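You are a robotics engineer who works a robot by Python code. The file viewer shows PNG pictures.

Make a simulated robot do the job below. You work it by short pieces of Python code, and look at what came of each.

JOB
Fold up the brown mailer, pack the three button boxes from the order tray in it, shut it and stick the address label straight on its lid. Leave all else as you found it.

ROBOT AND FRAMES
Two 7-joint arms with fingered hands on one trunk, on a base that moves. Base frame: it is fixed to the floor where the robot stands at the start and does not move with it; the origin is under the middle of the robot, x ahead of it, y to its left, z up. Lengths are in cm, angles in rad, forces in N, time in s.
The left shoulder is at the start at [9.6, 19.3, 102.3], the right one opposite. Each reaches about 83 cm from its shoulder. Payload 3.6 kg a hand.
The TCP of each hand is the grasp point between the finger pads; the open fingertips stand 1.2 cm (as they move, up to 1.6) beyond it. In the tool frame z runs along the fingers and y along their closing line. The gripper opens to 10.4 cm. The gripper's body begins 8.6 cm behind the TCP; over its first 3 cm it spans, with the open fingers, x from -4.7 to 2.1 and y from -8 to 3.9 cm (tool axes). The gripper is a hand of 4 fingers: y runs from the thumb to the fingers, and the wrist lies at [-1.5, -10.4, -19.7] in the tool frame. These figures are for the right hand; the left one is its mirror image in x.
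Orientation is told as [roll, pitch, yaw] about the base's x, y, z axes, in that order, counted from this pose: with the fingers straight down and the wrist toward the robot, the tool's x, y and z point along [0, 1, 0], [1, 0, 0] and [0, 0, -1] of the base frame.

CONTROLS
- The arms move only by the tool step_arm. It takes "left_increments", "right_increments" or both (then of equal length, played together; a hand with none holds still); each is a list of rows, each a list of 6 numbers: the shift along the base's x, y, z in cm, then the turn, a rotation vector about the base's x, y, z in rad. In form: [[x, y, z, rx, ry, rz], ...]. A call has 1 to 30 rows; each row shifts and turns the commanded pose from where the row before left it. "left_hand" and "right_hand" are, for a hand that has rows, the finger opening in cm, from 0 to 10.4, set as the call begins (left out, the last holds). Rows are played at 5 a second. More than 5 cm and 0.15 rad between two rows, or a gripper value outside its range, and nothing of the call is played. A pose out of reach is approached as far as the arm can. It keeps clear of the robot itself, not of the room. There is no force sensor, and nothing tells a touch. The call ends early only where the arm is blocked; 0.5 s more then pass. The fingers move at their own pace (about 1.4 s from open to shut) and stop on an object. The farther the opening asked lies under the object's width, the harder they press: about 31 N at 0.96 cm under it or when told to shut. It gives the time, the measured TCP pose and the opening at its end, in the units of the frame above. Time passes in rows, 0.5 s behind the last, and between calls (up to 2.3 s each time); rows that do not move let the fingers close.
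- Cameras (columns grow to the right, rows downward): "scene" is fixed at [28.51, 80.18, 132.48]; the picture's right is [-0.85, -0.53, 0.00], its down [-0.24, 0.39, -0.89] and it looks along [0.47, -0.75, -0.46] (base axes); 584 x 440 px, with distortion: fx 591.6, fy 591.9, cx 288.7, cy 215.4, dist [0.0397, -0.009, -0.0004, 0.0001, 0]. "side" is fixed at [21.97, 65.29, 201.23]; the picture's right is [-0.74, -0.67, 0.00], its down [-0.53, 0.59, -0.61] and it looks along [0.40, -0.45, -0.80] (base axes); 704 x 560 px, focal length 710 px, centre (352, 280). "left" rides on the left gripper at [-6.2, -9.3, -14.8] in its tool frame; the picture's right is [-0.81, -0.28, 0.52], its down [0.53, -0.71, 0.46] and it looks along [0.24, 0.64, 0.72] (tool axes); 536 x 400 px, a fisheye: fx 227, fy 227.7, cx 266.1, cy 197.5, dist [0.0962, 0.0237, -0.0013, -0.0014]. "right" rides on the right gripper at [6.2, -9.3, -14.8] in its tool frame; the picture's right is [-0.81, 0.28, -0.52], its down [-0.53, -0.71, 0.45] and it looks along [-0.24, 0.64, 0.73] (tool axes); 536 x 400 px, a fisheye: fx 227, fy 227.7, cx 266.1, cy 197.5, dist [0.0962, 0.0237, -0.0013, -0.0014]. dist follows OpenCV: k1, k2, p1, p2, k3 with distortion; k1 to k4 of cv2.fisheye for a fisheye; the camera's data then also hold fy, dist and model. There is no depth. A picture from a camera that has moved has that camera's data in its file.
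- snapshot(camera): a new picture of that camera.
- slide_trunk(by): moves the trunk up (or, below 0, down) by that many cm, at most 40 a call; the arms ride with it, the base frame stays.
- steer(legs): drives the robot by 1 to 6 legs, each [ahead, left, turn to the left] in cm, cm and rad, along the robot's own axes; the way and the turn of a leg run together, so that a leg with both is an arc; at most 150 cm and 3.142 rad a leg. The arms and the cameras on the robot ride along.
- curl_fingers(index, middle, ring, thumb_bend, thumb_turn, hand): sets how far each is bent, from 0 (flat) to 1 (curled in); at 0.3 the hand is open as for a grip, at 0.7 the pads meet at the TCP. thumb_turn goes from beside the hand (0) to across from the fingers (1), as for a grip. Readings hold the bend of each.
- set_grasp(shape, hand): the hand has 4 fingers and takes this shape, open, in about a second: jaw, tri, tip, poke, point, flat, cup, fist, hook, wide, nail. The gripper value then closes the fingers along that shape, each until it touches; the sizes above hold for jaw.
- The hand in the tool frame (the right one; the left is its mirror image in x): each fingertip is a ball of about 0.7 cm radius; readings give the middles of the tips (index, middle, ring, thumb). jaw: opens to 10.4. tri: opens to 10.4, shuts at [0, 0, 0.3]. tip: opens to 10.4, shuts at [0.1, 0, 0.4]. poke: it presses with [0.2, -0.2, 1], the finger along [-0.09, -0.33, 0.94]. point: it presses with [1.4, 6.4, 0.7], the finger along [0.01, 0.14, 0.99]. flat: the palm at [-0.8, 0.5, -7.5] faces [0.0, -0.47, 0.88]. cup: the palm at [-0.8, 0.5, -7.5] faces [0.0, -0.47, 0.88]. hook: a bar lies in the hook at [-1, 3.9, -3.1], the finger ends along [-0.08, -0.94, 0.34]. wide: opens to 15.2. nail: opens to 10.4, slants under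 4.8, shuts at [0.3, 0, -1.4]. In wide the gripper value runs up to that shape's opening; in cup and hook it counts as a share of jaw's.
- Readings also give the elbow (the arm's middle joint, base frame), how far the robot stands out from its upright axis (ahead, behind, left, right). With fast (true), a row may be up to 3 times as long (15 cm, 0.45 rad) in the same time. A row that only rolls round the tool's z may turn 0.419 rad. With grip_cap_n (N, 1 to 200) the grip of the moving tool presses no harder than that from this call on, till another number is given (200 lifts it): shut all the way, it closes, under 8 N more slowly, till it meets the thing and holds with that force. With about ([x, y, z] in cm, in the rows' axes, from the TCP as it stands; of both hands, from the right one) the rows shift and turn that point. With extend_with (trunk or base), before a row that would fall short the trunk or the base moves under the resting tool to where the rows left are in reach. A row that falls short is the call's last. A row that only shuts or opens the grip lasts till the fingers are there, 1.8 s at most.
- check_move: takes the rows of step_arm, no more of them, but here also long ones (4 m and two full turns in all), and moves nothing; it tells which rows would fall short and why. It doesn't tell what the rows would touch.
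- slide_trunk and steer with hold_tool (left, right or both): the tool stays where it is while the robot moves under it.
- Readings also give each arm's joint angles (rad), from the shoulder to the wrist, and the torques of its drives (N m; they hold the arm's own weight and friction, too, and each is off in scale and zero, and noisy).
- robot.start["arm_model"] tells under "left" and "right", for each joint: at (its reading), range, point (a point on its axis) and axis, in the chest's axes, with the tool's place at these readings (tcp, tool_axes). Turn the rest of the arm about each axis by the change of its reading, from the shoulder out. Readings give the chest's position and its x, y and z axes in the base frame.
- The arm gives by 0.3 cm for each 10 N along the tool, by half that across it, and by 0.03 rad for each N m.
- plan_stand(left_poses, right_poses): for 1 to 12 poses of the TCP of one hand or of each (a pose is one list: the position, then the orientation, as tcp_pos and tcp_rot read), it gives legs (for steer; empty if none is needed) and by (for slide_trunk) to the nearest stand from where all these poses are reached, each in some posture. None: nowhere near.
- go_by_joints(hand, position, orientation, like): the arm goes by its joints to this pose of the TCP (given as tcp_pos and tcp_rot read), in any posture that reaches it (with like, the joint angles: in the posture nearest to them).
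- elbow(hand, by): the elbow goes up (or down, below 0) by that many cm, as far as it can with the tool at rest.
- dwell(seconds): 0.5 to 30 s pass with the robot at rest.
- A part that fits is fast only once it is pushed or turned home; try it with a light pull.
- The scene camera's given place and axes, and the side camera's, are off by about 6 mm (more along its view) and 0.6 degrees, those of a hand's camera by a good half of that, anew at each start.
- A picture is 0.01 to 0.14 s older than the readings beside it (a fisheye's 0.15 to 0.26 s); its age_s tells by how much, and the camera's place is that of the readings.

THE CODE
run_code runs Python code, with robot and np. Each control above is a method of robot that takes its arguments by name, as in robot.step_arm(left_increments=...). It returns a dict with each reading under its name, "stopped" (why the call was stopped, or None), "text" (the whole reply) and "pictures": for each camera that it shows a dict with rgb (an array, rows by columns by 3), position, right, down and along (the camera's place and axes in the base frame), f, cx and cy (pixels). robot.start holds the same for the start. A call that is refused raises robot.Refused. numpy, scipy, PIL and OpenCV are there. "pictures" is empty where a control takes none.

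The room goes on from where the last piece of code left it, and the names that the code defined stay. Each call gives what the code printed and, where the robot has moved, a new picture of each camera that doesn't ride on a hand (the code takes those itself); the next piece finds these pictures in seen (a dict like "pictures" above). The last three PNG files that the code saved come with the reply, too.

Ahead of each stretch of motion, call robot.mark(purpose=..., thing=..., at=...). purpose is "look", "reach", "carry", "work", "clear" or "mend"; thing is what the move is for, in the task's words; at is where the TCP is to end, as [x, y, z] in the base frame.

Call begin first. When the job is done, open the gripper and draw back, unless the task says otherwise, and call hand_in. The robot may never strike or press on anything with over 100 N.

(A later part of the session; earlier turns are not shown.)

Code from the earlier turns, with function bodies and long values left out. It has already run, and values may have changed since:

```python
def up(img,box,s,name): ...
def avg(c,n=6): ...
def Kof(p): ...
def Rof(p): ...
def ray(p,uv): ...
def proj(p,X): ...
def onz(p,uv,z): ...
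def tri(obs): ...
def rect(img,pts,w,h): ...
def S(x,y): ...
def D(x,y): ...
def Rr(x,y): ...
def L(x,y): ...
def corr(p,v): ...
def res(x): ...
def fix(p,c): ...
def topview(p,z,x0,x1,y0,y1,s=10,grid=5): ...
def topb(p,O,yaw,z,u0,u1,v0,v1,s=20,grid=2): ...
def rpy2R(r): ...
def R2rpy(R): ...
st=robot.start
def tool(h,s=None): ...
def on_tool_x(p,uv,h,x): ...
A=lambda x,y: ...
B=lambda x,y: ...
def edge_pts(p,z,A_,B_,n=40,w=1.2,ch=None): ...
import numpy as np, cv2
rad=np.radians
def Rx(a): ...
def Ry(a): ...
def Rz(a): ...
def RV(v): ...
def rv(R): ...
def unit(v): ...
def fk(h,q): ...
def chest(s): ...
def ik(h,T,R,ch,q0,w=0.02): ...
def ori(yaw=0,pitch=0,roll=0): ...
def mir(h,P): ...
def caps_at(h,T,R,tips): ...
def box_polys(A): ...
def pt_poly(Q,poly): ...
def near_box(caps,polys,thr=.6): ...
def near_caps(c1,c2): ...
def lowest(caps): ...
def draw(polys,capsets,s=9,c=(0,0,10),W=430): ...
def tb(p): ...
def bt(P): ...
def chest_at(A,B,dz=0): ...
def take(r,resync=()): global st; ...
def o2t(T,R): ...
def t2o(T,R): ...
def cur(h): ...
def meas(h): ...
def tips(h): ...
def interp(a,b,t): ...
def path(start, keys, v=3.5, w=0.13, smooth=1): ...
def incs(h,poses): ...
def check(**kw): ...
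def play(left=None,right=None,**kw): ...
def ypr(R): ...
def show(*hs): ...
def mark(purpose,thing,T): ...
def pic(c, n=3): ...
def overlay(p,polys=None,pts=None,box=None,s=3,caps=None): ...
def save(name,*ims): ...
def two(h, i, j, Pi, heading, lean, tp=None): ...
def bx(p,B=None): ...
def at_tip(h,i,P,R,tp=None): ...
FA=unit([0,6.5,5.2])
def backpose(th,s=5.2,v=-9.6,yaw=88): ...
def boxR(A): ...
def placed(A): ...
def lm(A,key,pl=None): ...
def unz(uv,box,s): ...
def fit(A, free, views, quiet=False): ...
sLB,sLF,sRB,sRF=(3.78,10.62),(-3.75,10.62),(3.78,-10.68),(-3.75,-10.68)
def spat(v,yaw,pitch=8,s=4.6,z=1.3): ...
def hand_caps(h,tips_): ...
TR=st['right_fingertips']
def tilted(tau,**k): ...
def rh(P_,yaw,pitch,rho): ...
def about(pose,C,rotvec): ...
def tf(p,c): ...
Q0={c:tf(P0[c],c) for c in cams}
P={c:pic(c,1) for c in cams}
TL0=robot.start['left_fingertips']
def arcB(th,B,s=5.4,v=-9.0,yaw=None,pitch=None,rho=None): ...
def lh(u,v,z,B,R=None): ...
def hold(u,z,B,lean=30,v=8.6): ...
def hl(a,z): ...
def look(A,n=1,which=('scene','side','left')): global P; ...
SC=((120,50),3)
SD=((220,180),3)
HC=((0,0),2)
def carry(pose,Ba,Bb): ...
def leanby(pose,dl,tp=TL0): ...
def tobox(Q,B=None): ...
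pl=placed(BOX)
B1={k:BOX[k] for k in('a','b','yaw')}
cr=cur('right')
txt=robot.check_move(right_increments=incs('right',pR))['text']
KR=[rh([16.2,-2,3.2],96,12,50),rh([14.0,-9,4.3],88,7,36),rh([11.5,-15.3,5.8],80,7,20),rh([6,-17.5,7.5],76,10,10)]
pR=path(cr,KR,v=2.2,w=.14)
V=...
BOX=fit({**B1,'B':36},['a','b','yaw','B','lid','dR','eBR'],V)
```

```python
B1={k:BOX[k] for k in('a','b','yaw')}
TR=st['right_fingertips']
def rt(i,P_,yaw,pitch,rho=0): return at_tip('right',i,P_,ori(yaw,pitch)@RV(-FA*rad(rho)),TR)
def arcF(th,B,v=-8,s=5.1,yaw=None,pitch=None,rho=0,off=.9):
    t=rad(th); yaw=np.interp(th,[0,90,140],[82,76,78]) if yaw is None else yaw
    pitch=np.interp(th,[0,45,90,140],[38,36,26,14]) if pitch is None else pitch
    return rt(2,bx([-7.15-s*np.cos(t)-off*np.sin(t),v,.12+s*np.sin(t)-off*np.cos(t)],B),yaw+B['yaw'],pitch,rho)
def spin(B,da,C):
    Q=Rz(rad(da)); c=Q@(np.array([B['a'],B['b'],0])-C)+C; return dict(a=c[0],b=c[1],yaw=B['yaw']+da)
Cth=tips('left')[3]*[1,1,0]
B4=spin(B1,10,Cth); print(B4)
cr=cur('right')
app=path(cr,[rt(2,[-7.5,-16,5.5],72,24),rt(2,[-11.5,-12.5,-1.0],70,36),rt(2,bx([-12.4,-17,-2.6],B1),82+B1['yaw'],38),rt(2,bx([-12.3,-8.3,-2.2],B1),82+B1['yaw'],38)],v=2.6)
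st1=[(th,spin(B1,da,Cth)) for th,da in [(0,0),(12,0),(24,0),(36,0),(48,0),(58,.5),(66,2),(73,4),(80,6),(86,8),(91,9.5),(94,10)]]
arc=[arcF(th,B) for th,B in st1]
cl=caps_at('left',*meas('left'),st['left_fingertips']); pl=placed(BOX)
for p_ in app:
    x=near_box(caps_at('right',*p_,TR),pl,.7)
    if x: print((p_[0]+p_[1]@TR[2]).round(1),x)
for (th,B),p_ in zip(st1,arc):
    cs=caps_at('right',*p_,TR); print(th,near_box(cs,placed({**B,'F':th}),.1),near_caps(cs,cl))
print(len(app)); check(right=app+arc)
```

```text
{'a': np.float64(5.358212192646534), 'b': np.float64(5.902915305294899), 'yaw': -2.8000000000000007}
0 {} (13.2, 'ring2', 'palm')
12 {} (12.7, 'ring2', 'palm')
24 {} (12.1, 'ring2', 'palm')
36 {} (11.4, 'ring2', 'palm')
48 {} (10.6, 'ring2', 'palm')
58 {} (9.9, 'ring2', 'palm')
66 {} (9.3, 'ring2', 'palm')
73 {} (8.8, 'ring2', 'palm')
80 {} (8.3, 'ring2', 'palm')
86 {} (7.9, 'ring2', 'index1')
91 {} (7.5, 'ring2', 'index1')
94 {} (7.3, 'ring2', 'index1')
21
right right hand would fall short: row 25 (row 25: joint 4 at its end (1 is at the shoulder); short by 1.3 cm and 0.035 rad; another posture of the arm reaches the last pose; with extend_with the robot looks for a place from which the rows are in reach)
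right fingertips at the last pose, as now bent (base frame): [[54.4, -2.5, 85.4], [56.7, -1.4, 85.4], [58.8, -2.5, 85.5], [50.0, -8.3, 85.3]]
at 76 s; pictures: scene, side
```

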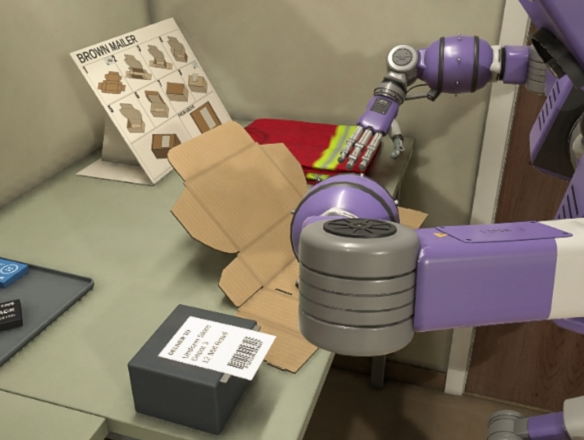

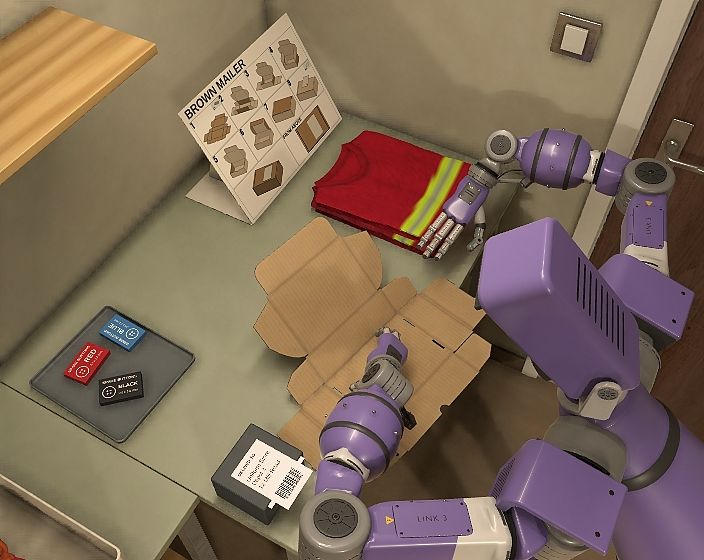

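```python
arc=[arcF(th,B,yaw=np.interp(th,[0,60,94],[84,85,81]),pitch=np.interp(th,[0,55,94],[38,38,30])) for th,B in st1]
txt=robot.check_move(right_increments=incs('right',(app+arc)[::2]+[arc[-1]]))['text']; print(txt[:300])
for (th,B),p_ in zip(st1,arc):
    x=near_box(caps_at('right',*p_,TR),placed({**B,'F':th}),0)
    if x: print(th,x)
if 'every row' in txt:
    mark('reach','front wall of the brown mailer',app[-1][0])
    r=play(right=app); show('right')
    look(BOX,which=('side','right'))
```

```text
every row is in reach
right fingertips at the last pose, as now bent (base frame): [[54.4, -2.9, 85.4], [56.5, -1.6, 85.5], [58.8, -2.5, 85.5], [50.4, -9.0, 84.8]]
right tcp [-15.33  -3.51  -9.95] ypr [69.3 37.7 -0.4] err [-0.14  0.02  0.18] [-0.4 -0.2 -0.1] open 5.76 fingers [0.01, 0.0, 0.0, 1.0, 0.17]
   tips [[-14.17, 2.57, -2.24], [-11.76, 2.88, -1.97], [-10.0, 1.2, -2.04], [-20.0, -1.43, -3.58]] tool [[1.04, 9.54, -2.38], [-1.1, 10.6, -1.88], [-3.35, 9.81, -2.39], [5.06, 4.13, -4.89]]
   q [-0.349, 1.04, 0.159, 2.318, 2.339, -0.586, -1.838] tq [-0.55, 2.27, 1.89, 5.31, 0.54, -0.2, 0.07] elbow [-44. -36.  12.]
at 85 s; pictures: scene, side, a.png, b.png
```

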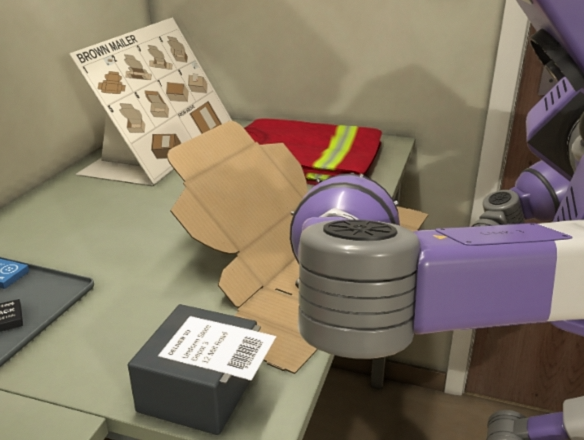

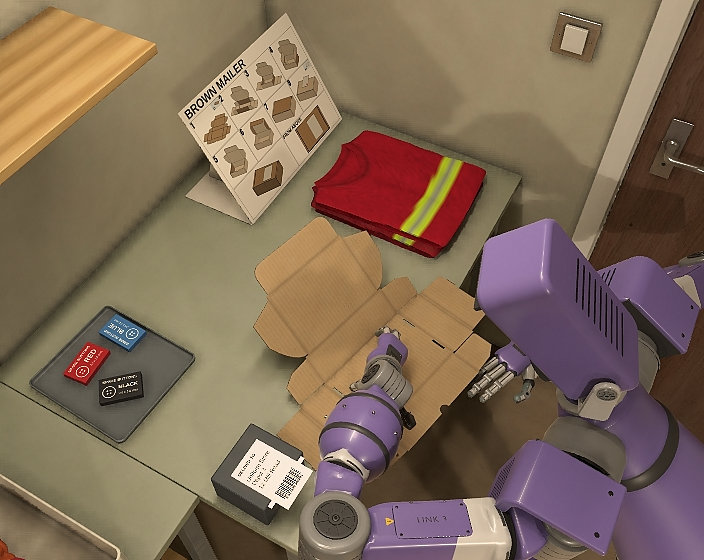

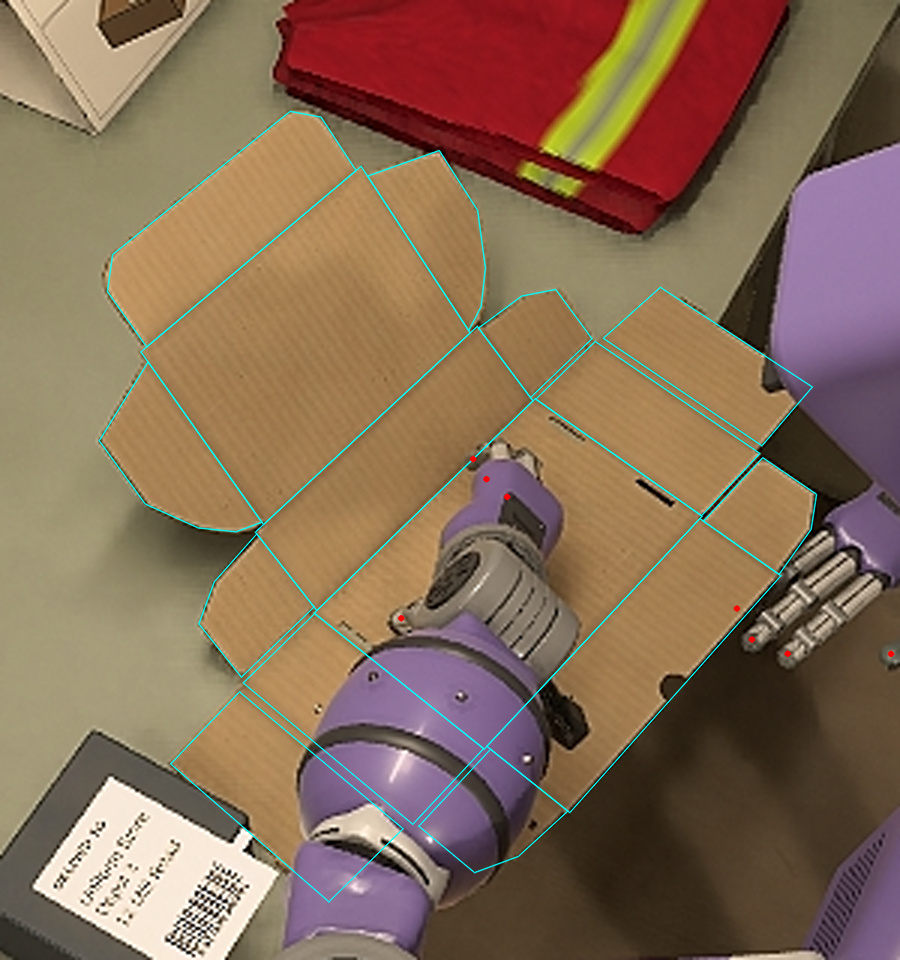

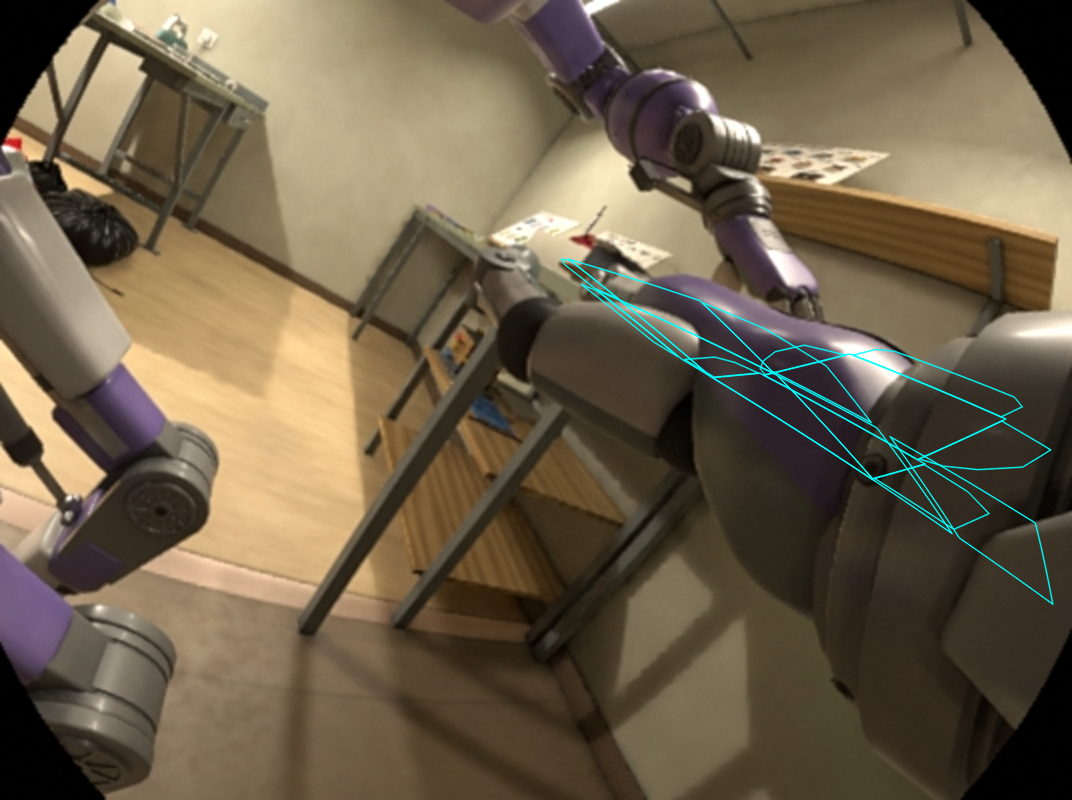

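```python
arc=[arcF(th,B,s=4.9,yaw=np.interp(th,[0,60,94],[84,85,81]),pitch=np.interp(th,[0,55,94],[38,38,30])) for th,B in st1]
mark('work','front wall of the brown mailer: fold it up',arc[-1][0])
r=play(right=arc); show()
look({**BOX,**B4,'F':94},which=('side','left','right'))
```

```text
left tcp [7.86 7.85 2.41] ypr [-95.3   2.9  34.7] err [ 0.47 -0.34  1.92] [-0.9 -1.6  0.6] open 9.29 jaw [0.34, 0.3, 0.3, 0.38, 1.0]
   tips [[7.46, 2.52, 2.25], [8.49, 1.9, 2.96], [9.6, 1.73, 4.29], [9.04, 13.59, 2.6]] tool [[-0.17, 5.33, 0.41], [1.11, 5.88, 0.46], [2.79, 6.02, 0.01], [0.79, -5.81, -0.03]]
   q [-0.777, 2.438, 1.25, 2.175, 0.923, -0.565, 0.003] tq [-0.31, 1.48, -6.38, 2.85, 2.46, -1.54, 0.48] elbow [-7. 47. 26.]
right tcp [-8.2  -8.11 -2.05] ypr [79.9 29.4 -1.3] err [-0.7   0.06 -0.14] [-0.8 -1.   1.1] open 5.79 fingers [0.01, 0.0, 0.03, 1.0, 0.17]
   tips [[-8.01, -0.87, 4.69], [-5.75, -0.15, 4.82], [-4.38, -1.5, 4.26], [-13.13, -6.05, 4.09]] tool [[1.04, 9.54, -2.38], [-1.05, 10.57, -1.91], [-2.64, 9.35, -1.92], [5.11, 4.02, -4.89]]
   q [-0.323, 1.388, 0.539, 2.25, 2.452, -0.75, -1.529] tq [6.4, 3.33, 7.07, 1.6, 1.75, 2.33, 0.52] elbow [-35. -40.  18.]
at 90 s; pictures: scene, side, a.png, b.png, c.png
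```

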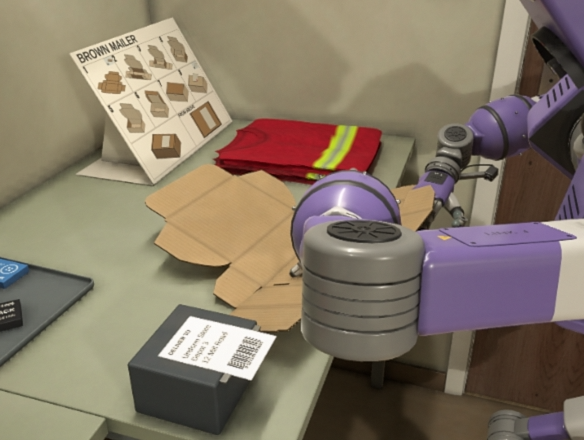

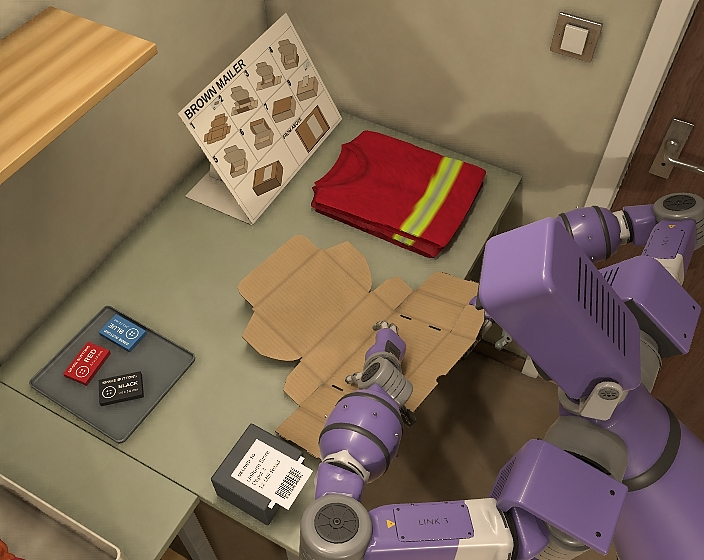

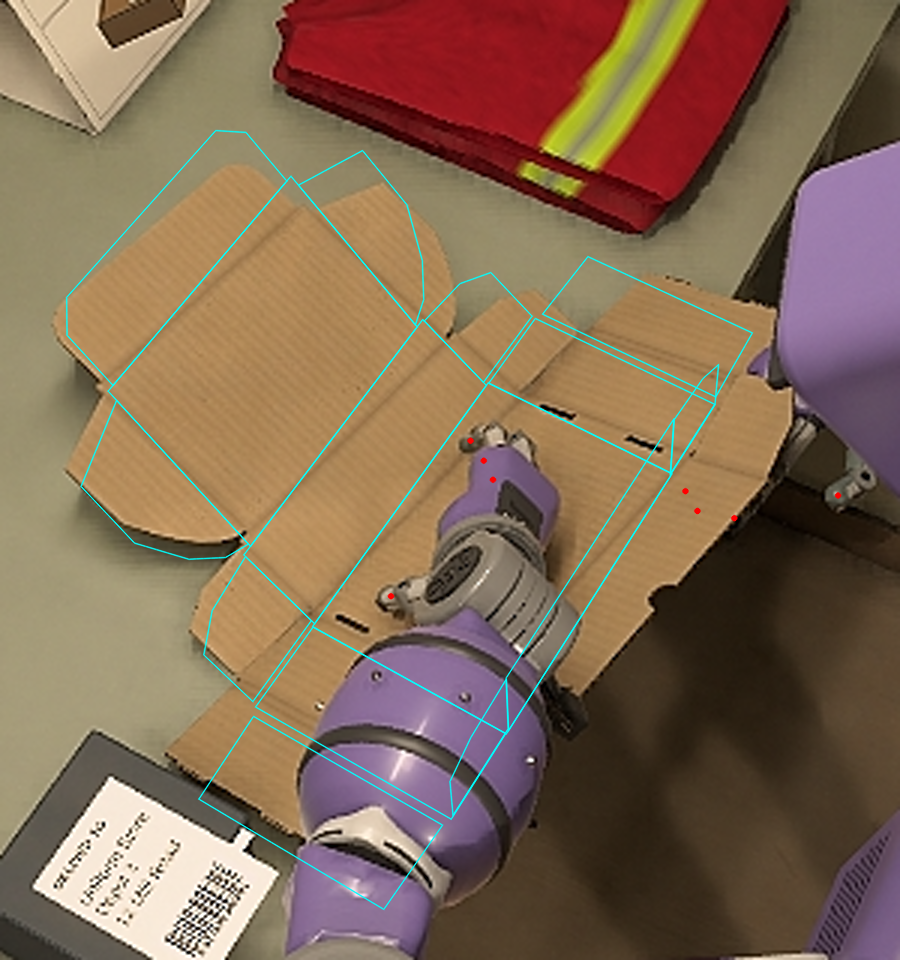

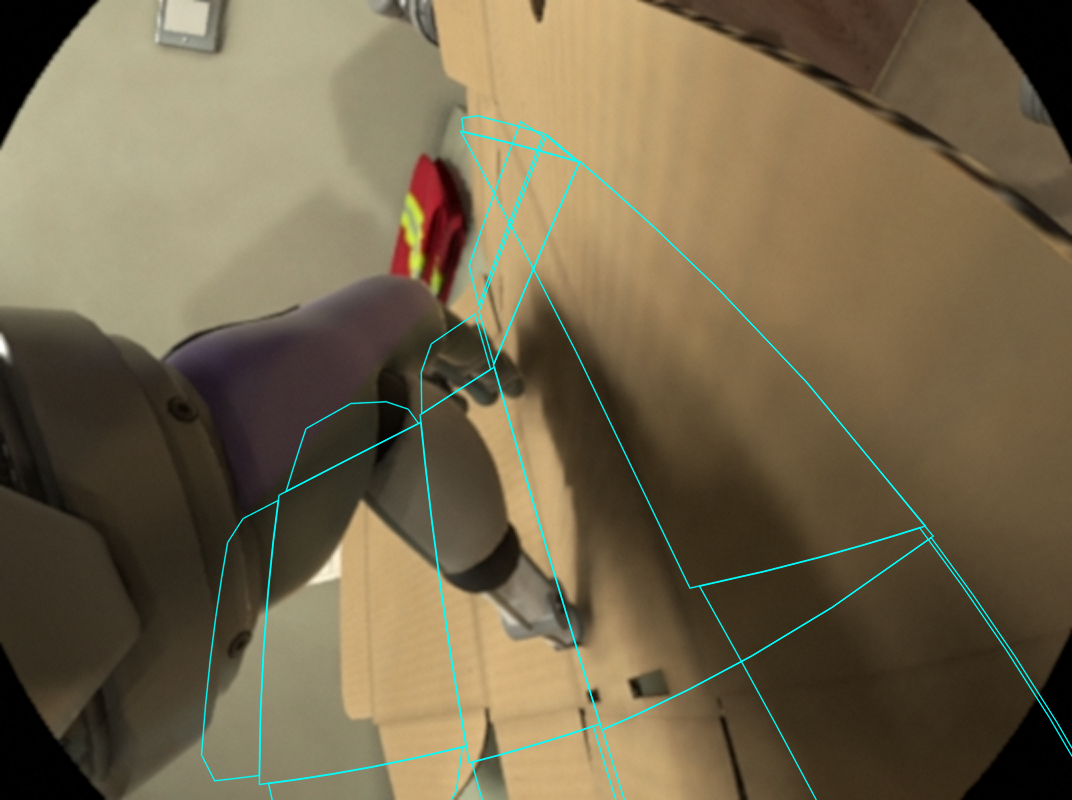

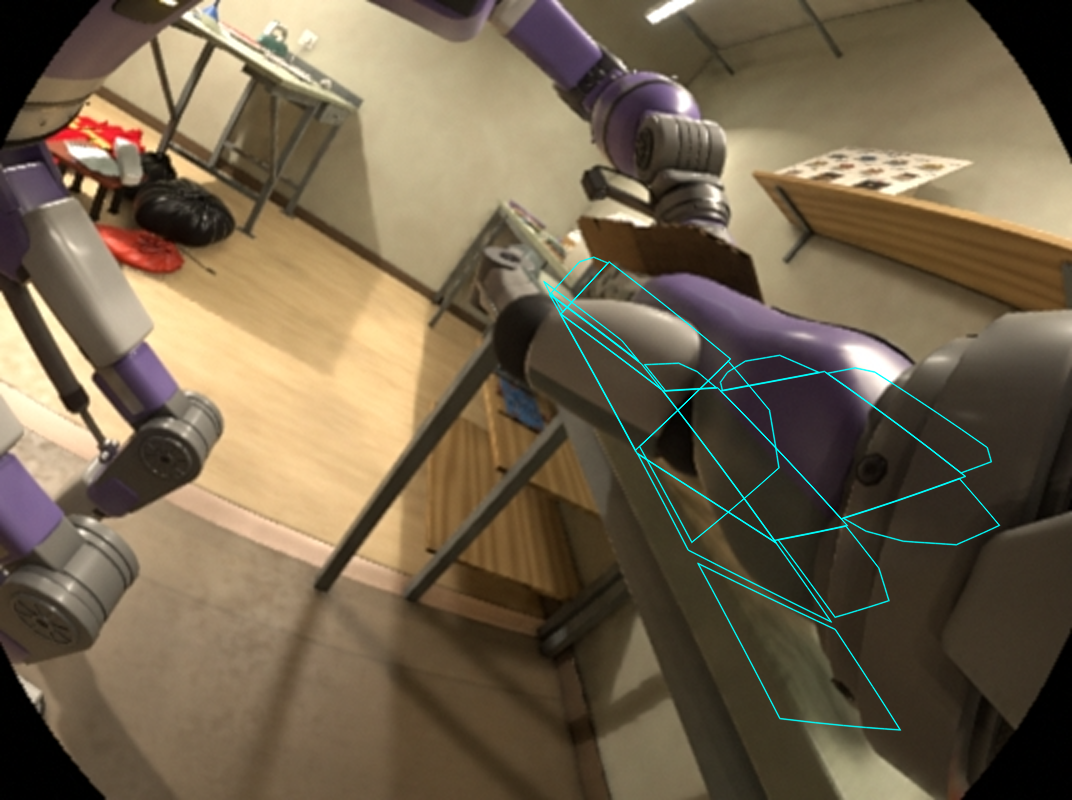

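```python
V=[(P['side'],*SD,[(sRB,(557,412)),(sRF,(644,444)),(sLB,(352,624)),(('dL',2),(66,472)),(('lid',2),(99,386)),(('lid',3),(244,541)),(('dR',2),(381,184)),((-7.25,-11.1),(692,454)),(('eBL',4),(240,676)),(('eBL',3),(191,634)),(('iL',2),(165,754))]),
   (P['left'],*HC,[(sLB,(594,695)),(sLF,(648,684)),((-7.25,11.0),(720,703))]),
   (P['scene'],(0,0),1,[(('dL',2),(153,243)),(('lid',3),(231,265))])]
Bx=fit({**BOX,'tilt':-18,'z':2.3},['a','b','yaw','z','tilt','roll','B','oL'],V)
pl=placed(Bx)
for k in ['base','iL']: print(k,pl[k].round(1).tolist())
loc=lambda Q:(Q-[Bx['a'],Bx['b'],Bx['z']])@boxR(Bx)
print(loc(tips('right')).round(1),loc(tips('left')).round(1))
save('a.png',overlay(P['side'],None,None,(200,400,340,540),5),overlay(Q0['side'],None,None,(200,400,340,540),5))
```

```text
{'a': 4.92, 'b': 6.22, 'yaw': -10.93, 'z': 2.88, 'tilt': -22.79, 'roll': 0.55, 'B': 35.79, 'oL': 4.27} res cm [0.1 0.1 0.1 0.2 0.2 0.4 0.  0.1 0.2 0.2 0.1 0.2 0.1 0.1 0.1 0.1]
base [[-3.7, -3.5, 5.6], [9.2, -6.0, 0.0], [13.6, 16.0, 0.2], [0.6, 18.5, 5.7]]
iL [[2.5, 25.4, 6.2], [4.1, 31.5, 6.6], [16.0, 29.2, 1.5], [14.9, 23.0, 0.9]]
[[-11.2  -9.4  -2.6]
 [ -9.3  -8.3  -1.7]
 [ -7.6  -9.4  -1.6]
 [-14.7 -15.5  -4.7]] [[ 3.2 -3.1  0.7]
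 [ 4.  -3.5  1.8]
 [ 4.5 -3.5  3.4]
 [ 2.5  8.   0.7]]
at 90 s; pictures: a.png
```

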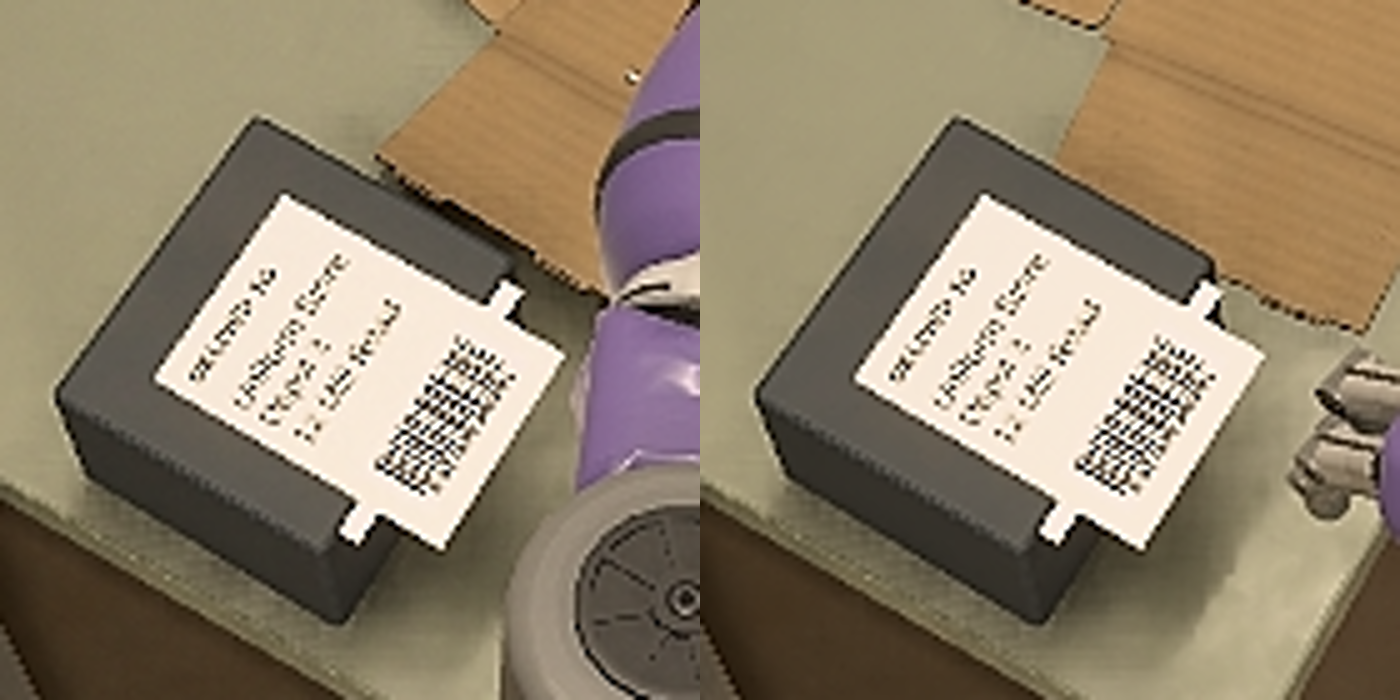

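```python
B1=dict(a=4.45,b=6.3,yaw=-11.0)
cr=cur('right')
pR=path(cr,[rt(2,[-6.8,-0.5,1.6],76,35),arcF(-2,B1,s=4.4,v=-7,yaw=84,pitch=38,off=1.1)],v=1.3)
mark('mend','front wall of the brown mailer: ease off',pR[-1][0])
r=play(right=pR); show()
look({**BOX,**B1,'F':5},which=('side','left'))
```

```text
left tcp [7.36 7.95 1.29] ypr [-96.1   3.8  33. ] err [-0.04 -0.23  0.8 ] [-1.7  0.1 -0.2] open 9.58 jaw [0.35, 0.3, 0.3, 0.34, 1.0]
   tips [[6.44, 2.85, 0.8], [7.91, 2.01, 1.9], [9.06, 1.83, 3.2], [8.12, 13.53, 0.82]] tool [[-0.76, 5.13, 0.5], [1.11, 5.88, 0.46], [2.79, 6.02, 0.01], [0.09, -5.64, 0.18]]
   q [-0.782, 2.428, 1.236, 2.175, 0.946, -0.531, -0.016] tq [8.16, 0.11, 1.58, 0.07, 0.14, -0.82, -0.24] elbow [-7. 48. 25.]
right tcp [-13.39  -3.38  -9.05] ypr [73.1 37.6 -0.2] err [-0.17  0.    0.01] [-0.4 -0.1 -0.1] open 5.79 fingers [0.01, 0.0, 0.0, 1.0, 0.18]
   tips [[-12.61, 2.77, -1.35], [-10.24, 3.27, -1.06], [-8.4, 1.75, -1.21], [-18.23, -1.68, -2.74]] tool [[1.04, 9.54, -2.38], [-1.08, 10.64, -1.89], [-3.29, 9.82, -2.32], [5.11, 4.02, -4.89]]
   q [-0.222, 1.164, 0.091, 2.293, 2.421, -0.583, -1.826] tq [0.73, 4.63, 2.43, 5.03, 0.65, -0.33, 0.08] elbow [-40. -38.  12.]
at 95 s; pictures: scene, side, a.png, b.png
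```

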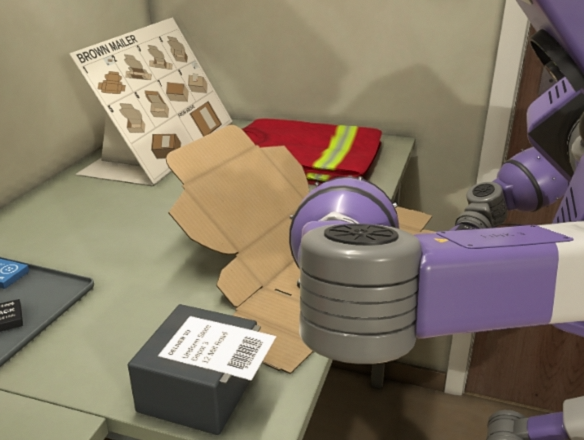

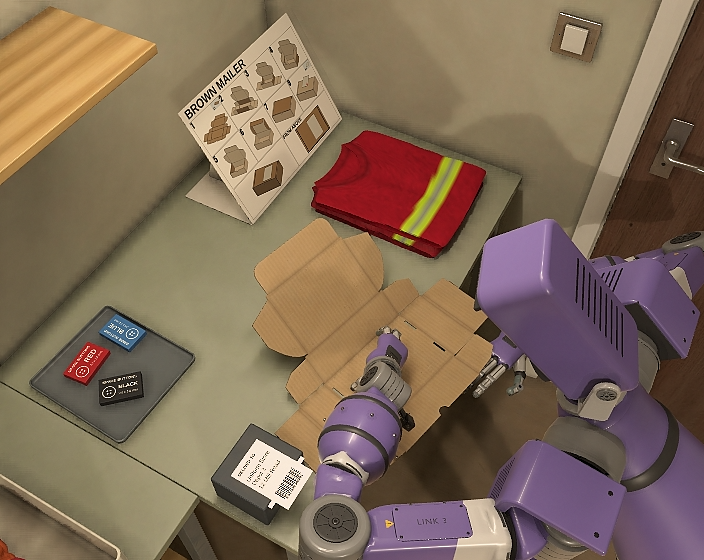

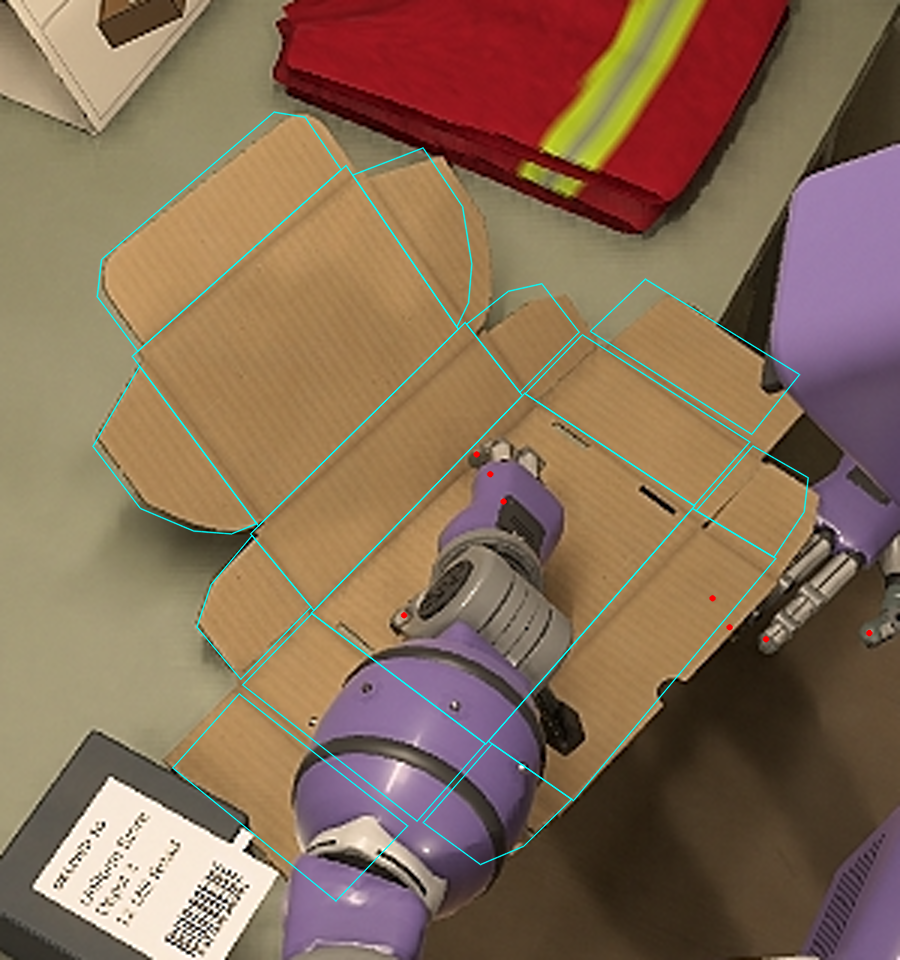

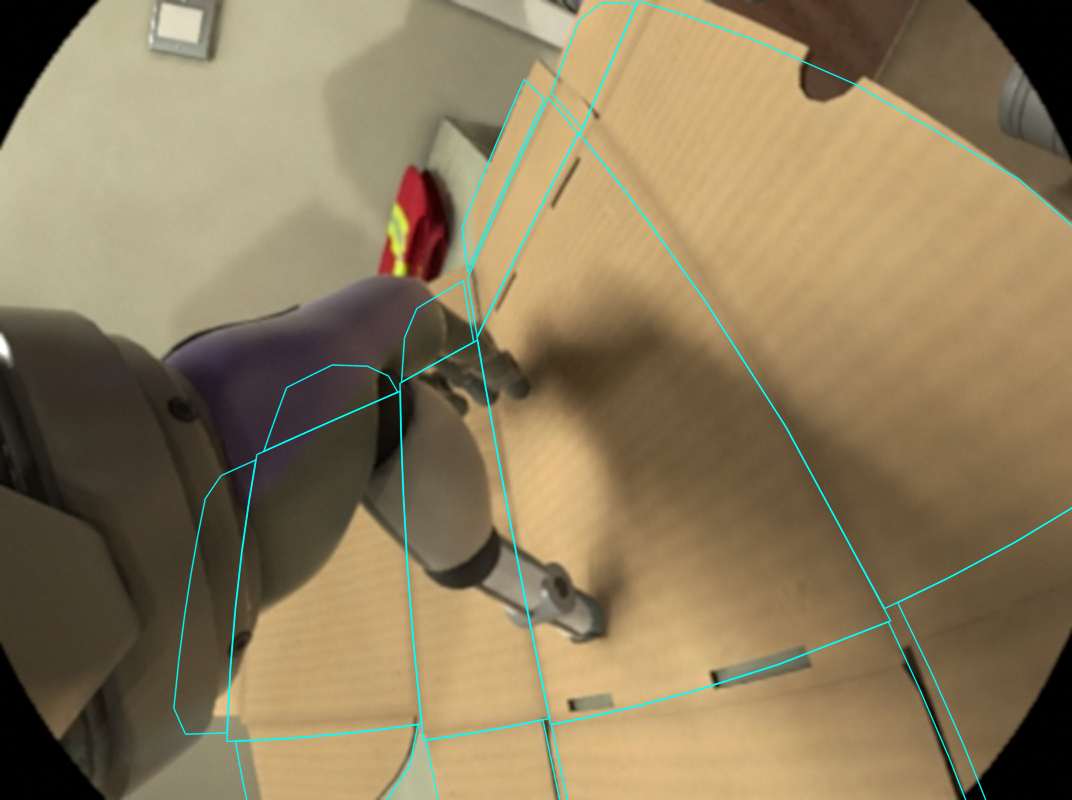

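```python
V=[(P['side'],*SD,[(sRB,(571,435)),(sRF,(658,499)),(sLB,(354,635)),(('dL',2),(96,439)),(('lid',3),(259,528)),(('dR',2),(445,157)),((-7.25,-11.1),(704,527)),(('eBL',4),(237,674)),(('iL',2),(165,762)),(('F',1),(780,574))]),
   (P['left'],*HC,[(sLB,(591,703)),(sLF,(761,668)),(sRF,(566,183)),(sRB,(506,291)),((-7.25,11.0),(907,650))])]
BOX=fit({**BOX,**B1,'F':5},['a','b','yaw','B','F'],V)
B1={k:BOX[k] for k in('a','b','yaw')}
Lh=hold(-0.3,-.55,B1,lean=8,v=8.0)
c=cur('left'); pL=path(c,[(c[0]+[-.3,0,1.7],c[1]),(Lh[0]+[0,0,2.2],Lh[1]),(*Lh,.7)],v=1.4)
check(left=pL)
cl=caps_at('left',Lh[0]+[0,0,1.35],Lh[1],TL0)
def arcF2(th,B,v,yaw=None):
    s=np.interp(th,[0,80,110],[3.9,3.9,5.3]); rho=-np.interp(th,[0,85,140],[3,88,85])
    yaw=np.interp(th,[0,40,90,140],[88,82,78,82]) if yaw is None else yaw
    return arcF(th,B,v=v,s=s,yaw=yaw,pitch=np.interp(th,[0,50,90,140],[39,42,34,18]),rho=rho,off=.85)
ths=[5,15,25,35,45,55,65,75,85,95,105,115,123,131,138,143]
for v_ in (-2,1):
    arc=[arcF2(t,B1,v_ if t>20 else np.interp(t,[0,20],[-6,v_])) for t in ths]
    print(v_,robot.check_move(right_increments=incs('right',arc))['text'][:200])
for t,p_ in zip(ths,arc):
    cs=caps_at('right',*p_,TR); pl=placed({**B1,'F':t})
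    print(t,near_box(cs,pl,0.05),near_caps(cs,cl),near_box(cl,{'F':pl['F']},.5))
```

```text
{'a': 3.9, 'b': 6.85, 'yaw': -14.15, 'B': 36.43, 'F': 11.65} res cm [0.  0.1 0.3 0.1 0.3 0.3 0.1 0.1 0.1 0.1 0.1 0.1 0.2 0.1 0.1]
left every row is in reach
left fingertips at the last pose, as now bent (base frame): [[63.3, 4.4, 79.5], [65.0, 3.7, 79.9], [66.7, 3.6, 80.5], [63.4, 15.2, 79.9]]
-2 right hand would fall short: row 9, 10, 11 (row 9: joint 4 at its end (1 is at the shoulder); short by 0.7 cm and 0.052 rad; another posture of the arm reaches the last pose; with extend_with the robo
1 right hand would fall short: row 9, 10, 11 (row 9: joint 4 at its end (1 is at the shoulder); short by 1.9 cm and 0.14 rad; another posture of the arm reaches the last pose; with extend_with the robot
5 {('middle1', 'F'): -0.4, ('middle1', 'eFR'): -0.0, ('middle2', 'F'): -0.3, ('palm', 'eFR'): -0.8, ('heel', 'eFR'): -0.1} (9.4, 'ring2', 'index2') {}
15 {('middle1', 'F'): -0.3, ('middle2', 'F'): -0.2, ('palm', 'F'): -0.6, ('palm', 'eFR'): -0.5, ('heel', 'eFR'): -0.2} (9.6, 'ring2', 'index2') {}
25 {('middle1', 'F'): -0.2, ('middle2', 'F'): -0.1, ('palm', 'F'): -0.3} (9.6, 'ring2', 'index2') {}
35 {('middle1', 'F'): -0.1, ('middle2', 'F'): -0.2, ('palm', 'F'): 0.0} (9.3, 'ring2', 'index1') {}
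45 {('middle1', 'F'): 0.0, ('middle2', 'F'): -0.2} (8.9, 'ring2', 'index1') {}
55 {('middle2', 'F'): -0.2} (8.2, 'middle2', 'palm') {}
65 {('middle2', 'F'): -0.2} (7.1, 'middle2', 'palm') {}
75 {('middle2', 'F'): -0.3} (6.1, 'middle2', 'palm') {}
85 {('middle2', 'F'): -0.3} (4.6, 'index2', 'palm') {}
95 {} (3.7, 'index2', 'palm') {}
105 {} (2.7, 'index2', 'palm') {}
115 {} (1.7, 'index2', 'palm') {}
123 {} (1.1, 'index2', 'palm') {}
131 {} (0.5, 'index2', 'palm') {}
138 {} (0.0, 'index2', 'palm') {}
143 {} (-0.3, 'index2', 'palm') {('index1', 'F'): 0.3, ('index2', 'F'): 0.3, ('thumb2', 'F'): 0.3}
at 98 s; pictures: scene, side
```

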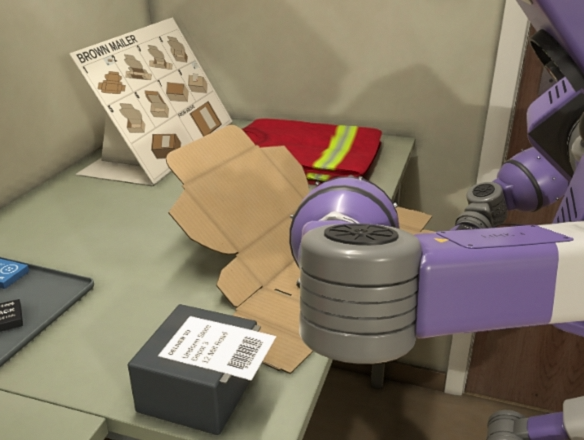

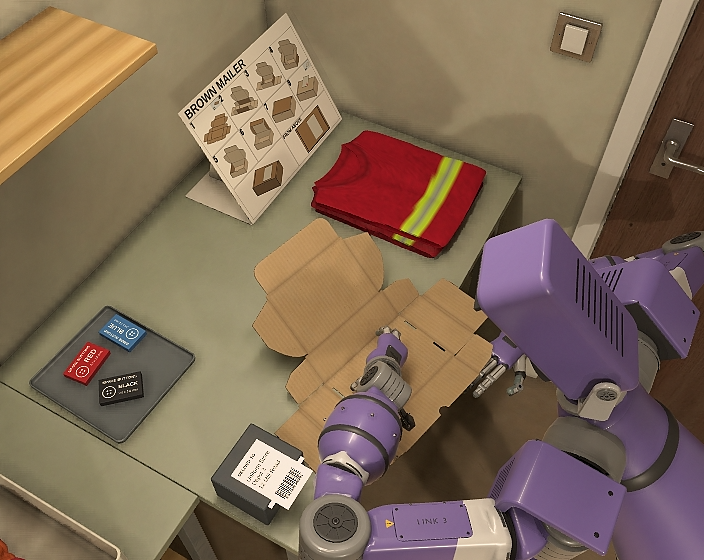

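```python
B4=dict(a=5.0,b=6.0,yaw=-0.5)
def corner(B,gap=0):
    return two('left',3,0,bx([7.45-gap,8.2,.85],B),-90+B['yaw']-2.3,33,TL0)   # commanded 3 mm low: the left reads that much high
c=cur('left')
Bm={k:(B1[k]+B4[k])/2 for k in B4}
Lh=hold(-0.3,-.55,B4,lean=8,v=8.0)
K1=[(c[0]+[0,0,.9],c[1]),corner(B1,.6),(*corner(Bm),.8),(*corner(B4),.8)]
p1=path(c,K1,v=1.4)
p2=path(p1[-1],[(hold(3.5,2.0,B4,lean=20,v=8.1)),hold(-0.3,1.7,B4,lean=8,v=8.0)],v=2)
check(left=p1+p2)
print(tobox(np.array(TL0)@p1[-1][1].T+p1[-1][0],B4).round(2))
mark('mend','brown mailer: set it square',p1[-1][0])
r=play(left=p1+p2); show('left')
look({**BOX,**B4},which=('side','left'))
```

```text
left every row is in reach
left fingertips at the last pose, as now bent (base frame): [[65.4, 3.7, 81.8], [67.2, 3.5, 82.1], [68.8, 3.9, 82.8], [62.9, 14.4, 82.1]]
[[ 6.98 -3.5   0.85]
 [ 8.5  -3.54  1.66]
 [ 9.69 -3.62  2.97]
 [ 7.45  8.2   0.85]]
left tcp [5.05 8.22 1.97] ypr [-87.1   0.8   7.8] err [ 0.09  0.1  -0.04] [-0.   0.2  0.1] open 10.18 jaw [0.31, 0.3, 0.3, 0.3, 0.97]
   tips [[4.82, 2.27, 1.66], [6.51, 2.4, 1.75], [8.11, 2.35, 2.42], [4.73, 14.15, 1.73]] tool [[-0.58, 5.93, 0.32], [1.11, 5.88, 0.46], [2.79, 6.02, 0.01], [-0.04, -5.94, 0.16]]
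   q [-0.709, 2.515, 1.257, 2.004, 1.67, -0.661, -0.225] tq [12.08, 0.14, 6.94, -0.49, 0.12, 0.8, -0.05] elbow [-6. 45. 28.]
at 103 s; pictures: scene, side, a.png, b.png
```

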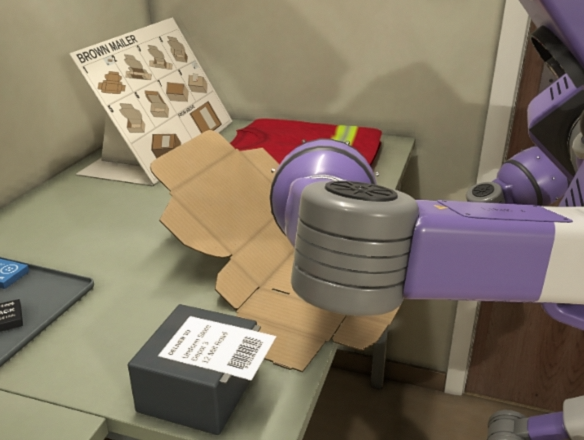

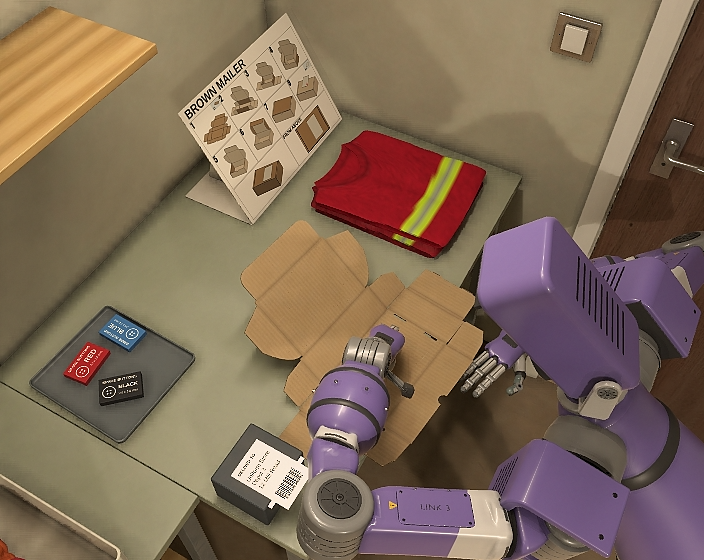

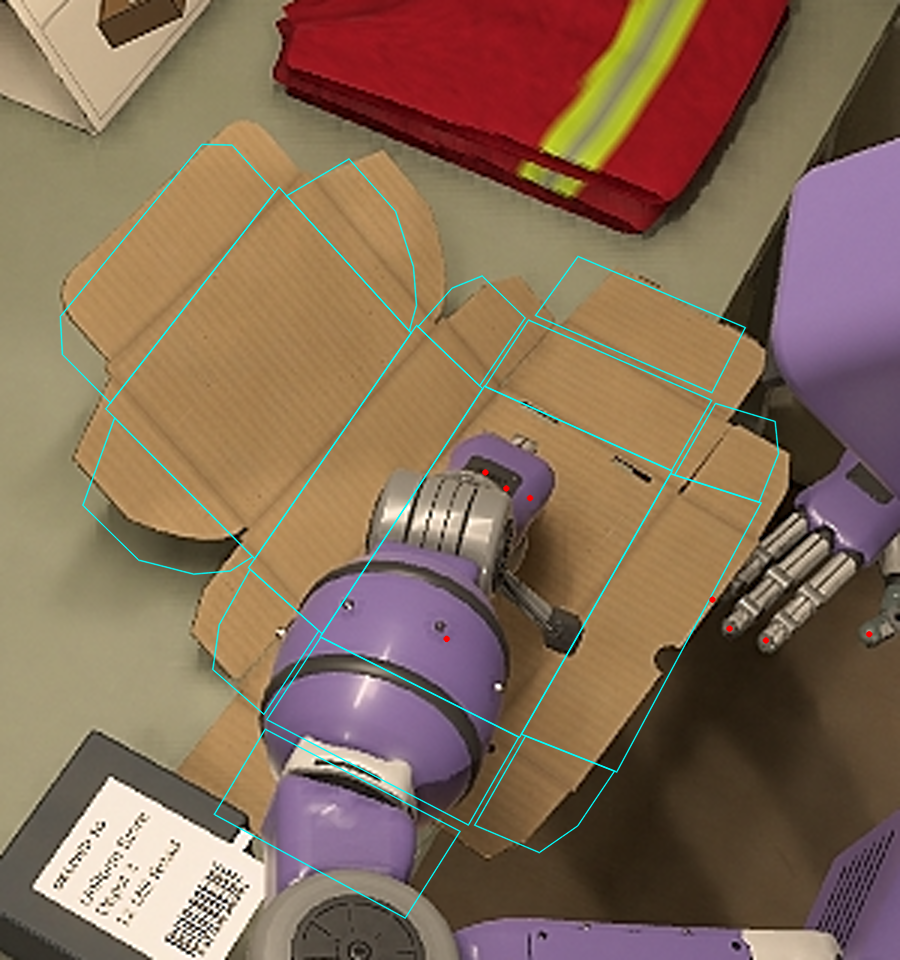

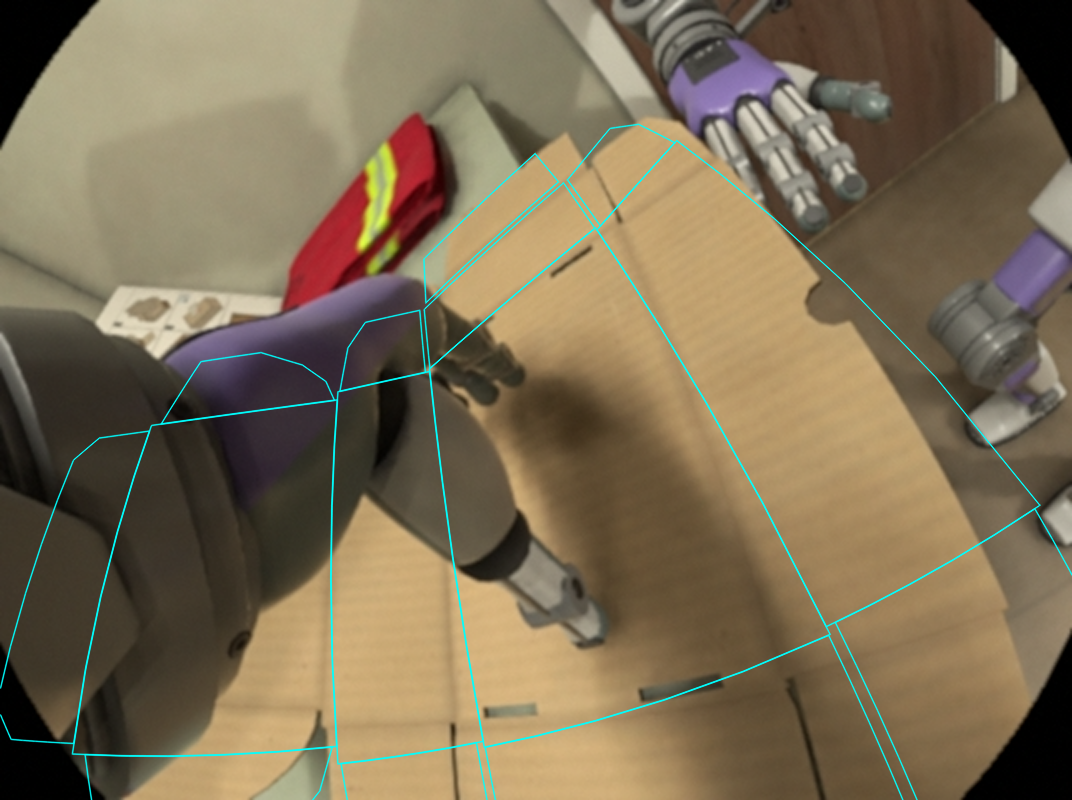

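```python
V=[(P['side'],*SD,[(sRB,(539,411)),(sRF,(632,469)),(('dL',2),(73,457)),(('lid',3),(246,529)),(('dR',2),(386,151)),((-7.25,-11.1),(680,492)),(('eBL',4),(232,679)),(('eBL',3),(192,633)),(('eFL',3),(490,859))]),
   (P['left'],*HC,[(sLB,(511,711)),(sLF,(681,689)),(sRF,(571,261)),((-7.25,11.0),(791,680)),((7.3,11.0),(453,724)),(('F',2),(1006,608)),((-7.25,-11.1),(620,221))])]
BOX=fit({**BOX,**B4},['a','b','yaw','B','F'],V)
B1={k:BOX[k] for k in('a','b','yaw')}
Lh=hold(-0.2,-.75,B1,lean=7,v=8.0)
cl=caps_at('left',Lh[0]+[0,0,1.4],Lh[1],TL0)
def arcF2(th,B,v,yaw=None):
    s=np.interp(th,[0,80,110],[3.9,3.9,5.2]); rho=-np.interp(th,[0,85,110,140],[3,86,80,66])
    yaw=np.interp(th,[0,40,90,140],[88,83,80,80]) if yaw is None else yaw
    return arcF(th,B,v=v,s=s,yaw=yaw,pitch=np.interp(th,[0,50,90,140],[39,42,35,20]),rho=rho,off=.85)
ths=[3,14,25,35,45,55,65,75,85,95,105,115,123,131,137,141]
for v_ in (-2,0):
    arc=[arcF2(t,B1,np.interp(t,[0,25],[-4,v_])) for t in ths]
    pR=path(cur('right'),[arc[0]],v=1.3,smooth=0)+arc
    print(v_,robot.check_move(right_increments=incs('right',pR))['text'][:200])
for t,p_ in zip(ths,arc):
    cs=caps_at('right',*p_,TR); pl=placed({**B1,'F':t})
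    print(t,near_box(cs,pl,0.05),near_caps(cs,cl),near_box(cl,{'F':pl['F']},.5))
print(max(np.linalg.norm(x[3:]) for x in incs('right',pR)))
```

```text
{'a': 5.25, 'b': 6.04, 'yaw': -8.12, 'B': 33.18, 'F': -2.93} res cm [0.3 0.1 0.  0.  0.2 0.1 0.4 0.1 0.1 0.1 0.1 0.1 0.1 0.1 0.1 0.1]
-2 every row is in reach
right fingertips at the last pose, as now bent (base frame): [[59.5, 5.7, 88.2], [60.7, 6.1, 86.0], [61.4, 4.5, 84.4], [56.1, 1.5, 92.9]]
0 every row is in reach
right fingertips at the last pose, as now bent (base frame): [[59.3, 7.7, 88.2], [60.5, 8.1, 86.0], [61.2, 6.5, 84.4], [56.0, 3.5, 92.9]]
3 {('middle1', 'F'): -0.4, ('middle1', 'eFR'): 0.0, ('middle2', 'F'): -0.3, ('palm', 'eFR'): -0.9, ('heel', 'eFR'): -0.4} (9.5, 'ring2', 'index2') {}
14 {('middle1', 'F'): -0.3, ('middle2', 'F'): -0.2, ('palm', 'F'): -0.6, ('palm', 'eFR'): -0.6, ('heel', 'eFR'): -0.3} (9.6, 'ring2', 'index2') {}
25 {('middle1', 'F'): -0.2, ('middle2', 'F'): -0.1, ('palm', 'F'): -0.3, ('palm', 'eFR'): -0.0} (9.6, 'ring2', 'index2') {}
35 {('middle1', 'F'): -0.1, ('middle2', 'F'): -0.1, ('palm', 'F'): -0.0} (9.2, 'ring2', 'index1') {}
45 {('middle1', 'F'): 0.0, ('middle2', 'F'): -0.1} (8.8, 'ring2', 'index1') {}
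55 {('middle2', 'F'): -0.1} (8.3, 'ring2', 'index1') {}
65 {('middle2', 'F'): -0.1} (7.3, 'middle2', 'palm') {}
75 {('middle2', 'F'): -0.2} (6.2, 'middle2', 'palm') {}
85 {('middle2', 'F'): -0.2} (5.0, 'index2', 'palm') {}
95 {} (4.3, 'middle2', 'palm') {}
105 {} (3.3, 'middle2', 'palm') {}
115 {} (2.5, 'middle2', 'palm') {}
123 {} (2.1, 'middle2', 'palm') {}
131 {} (1.9, 'middle2', 'palm') {}
137 {} (1.8, 'middle2', 'palm') {}
141 {} (1.7, 'ring2', 'index1') {}
0.18899100719805723
at 103 s; pictures: scene, side
```

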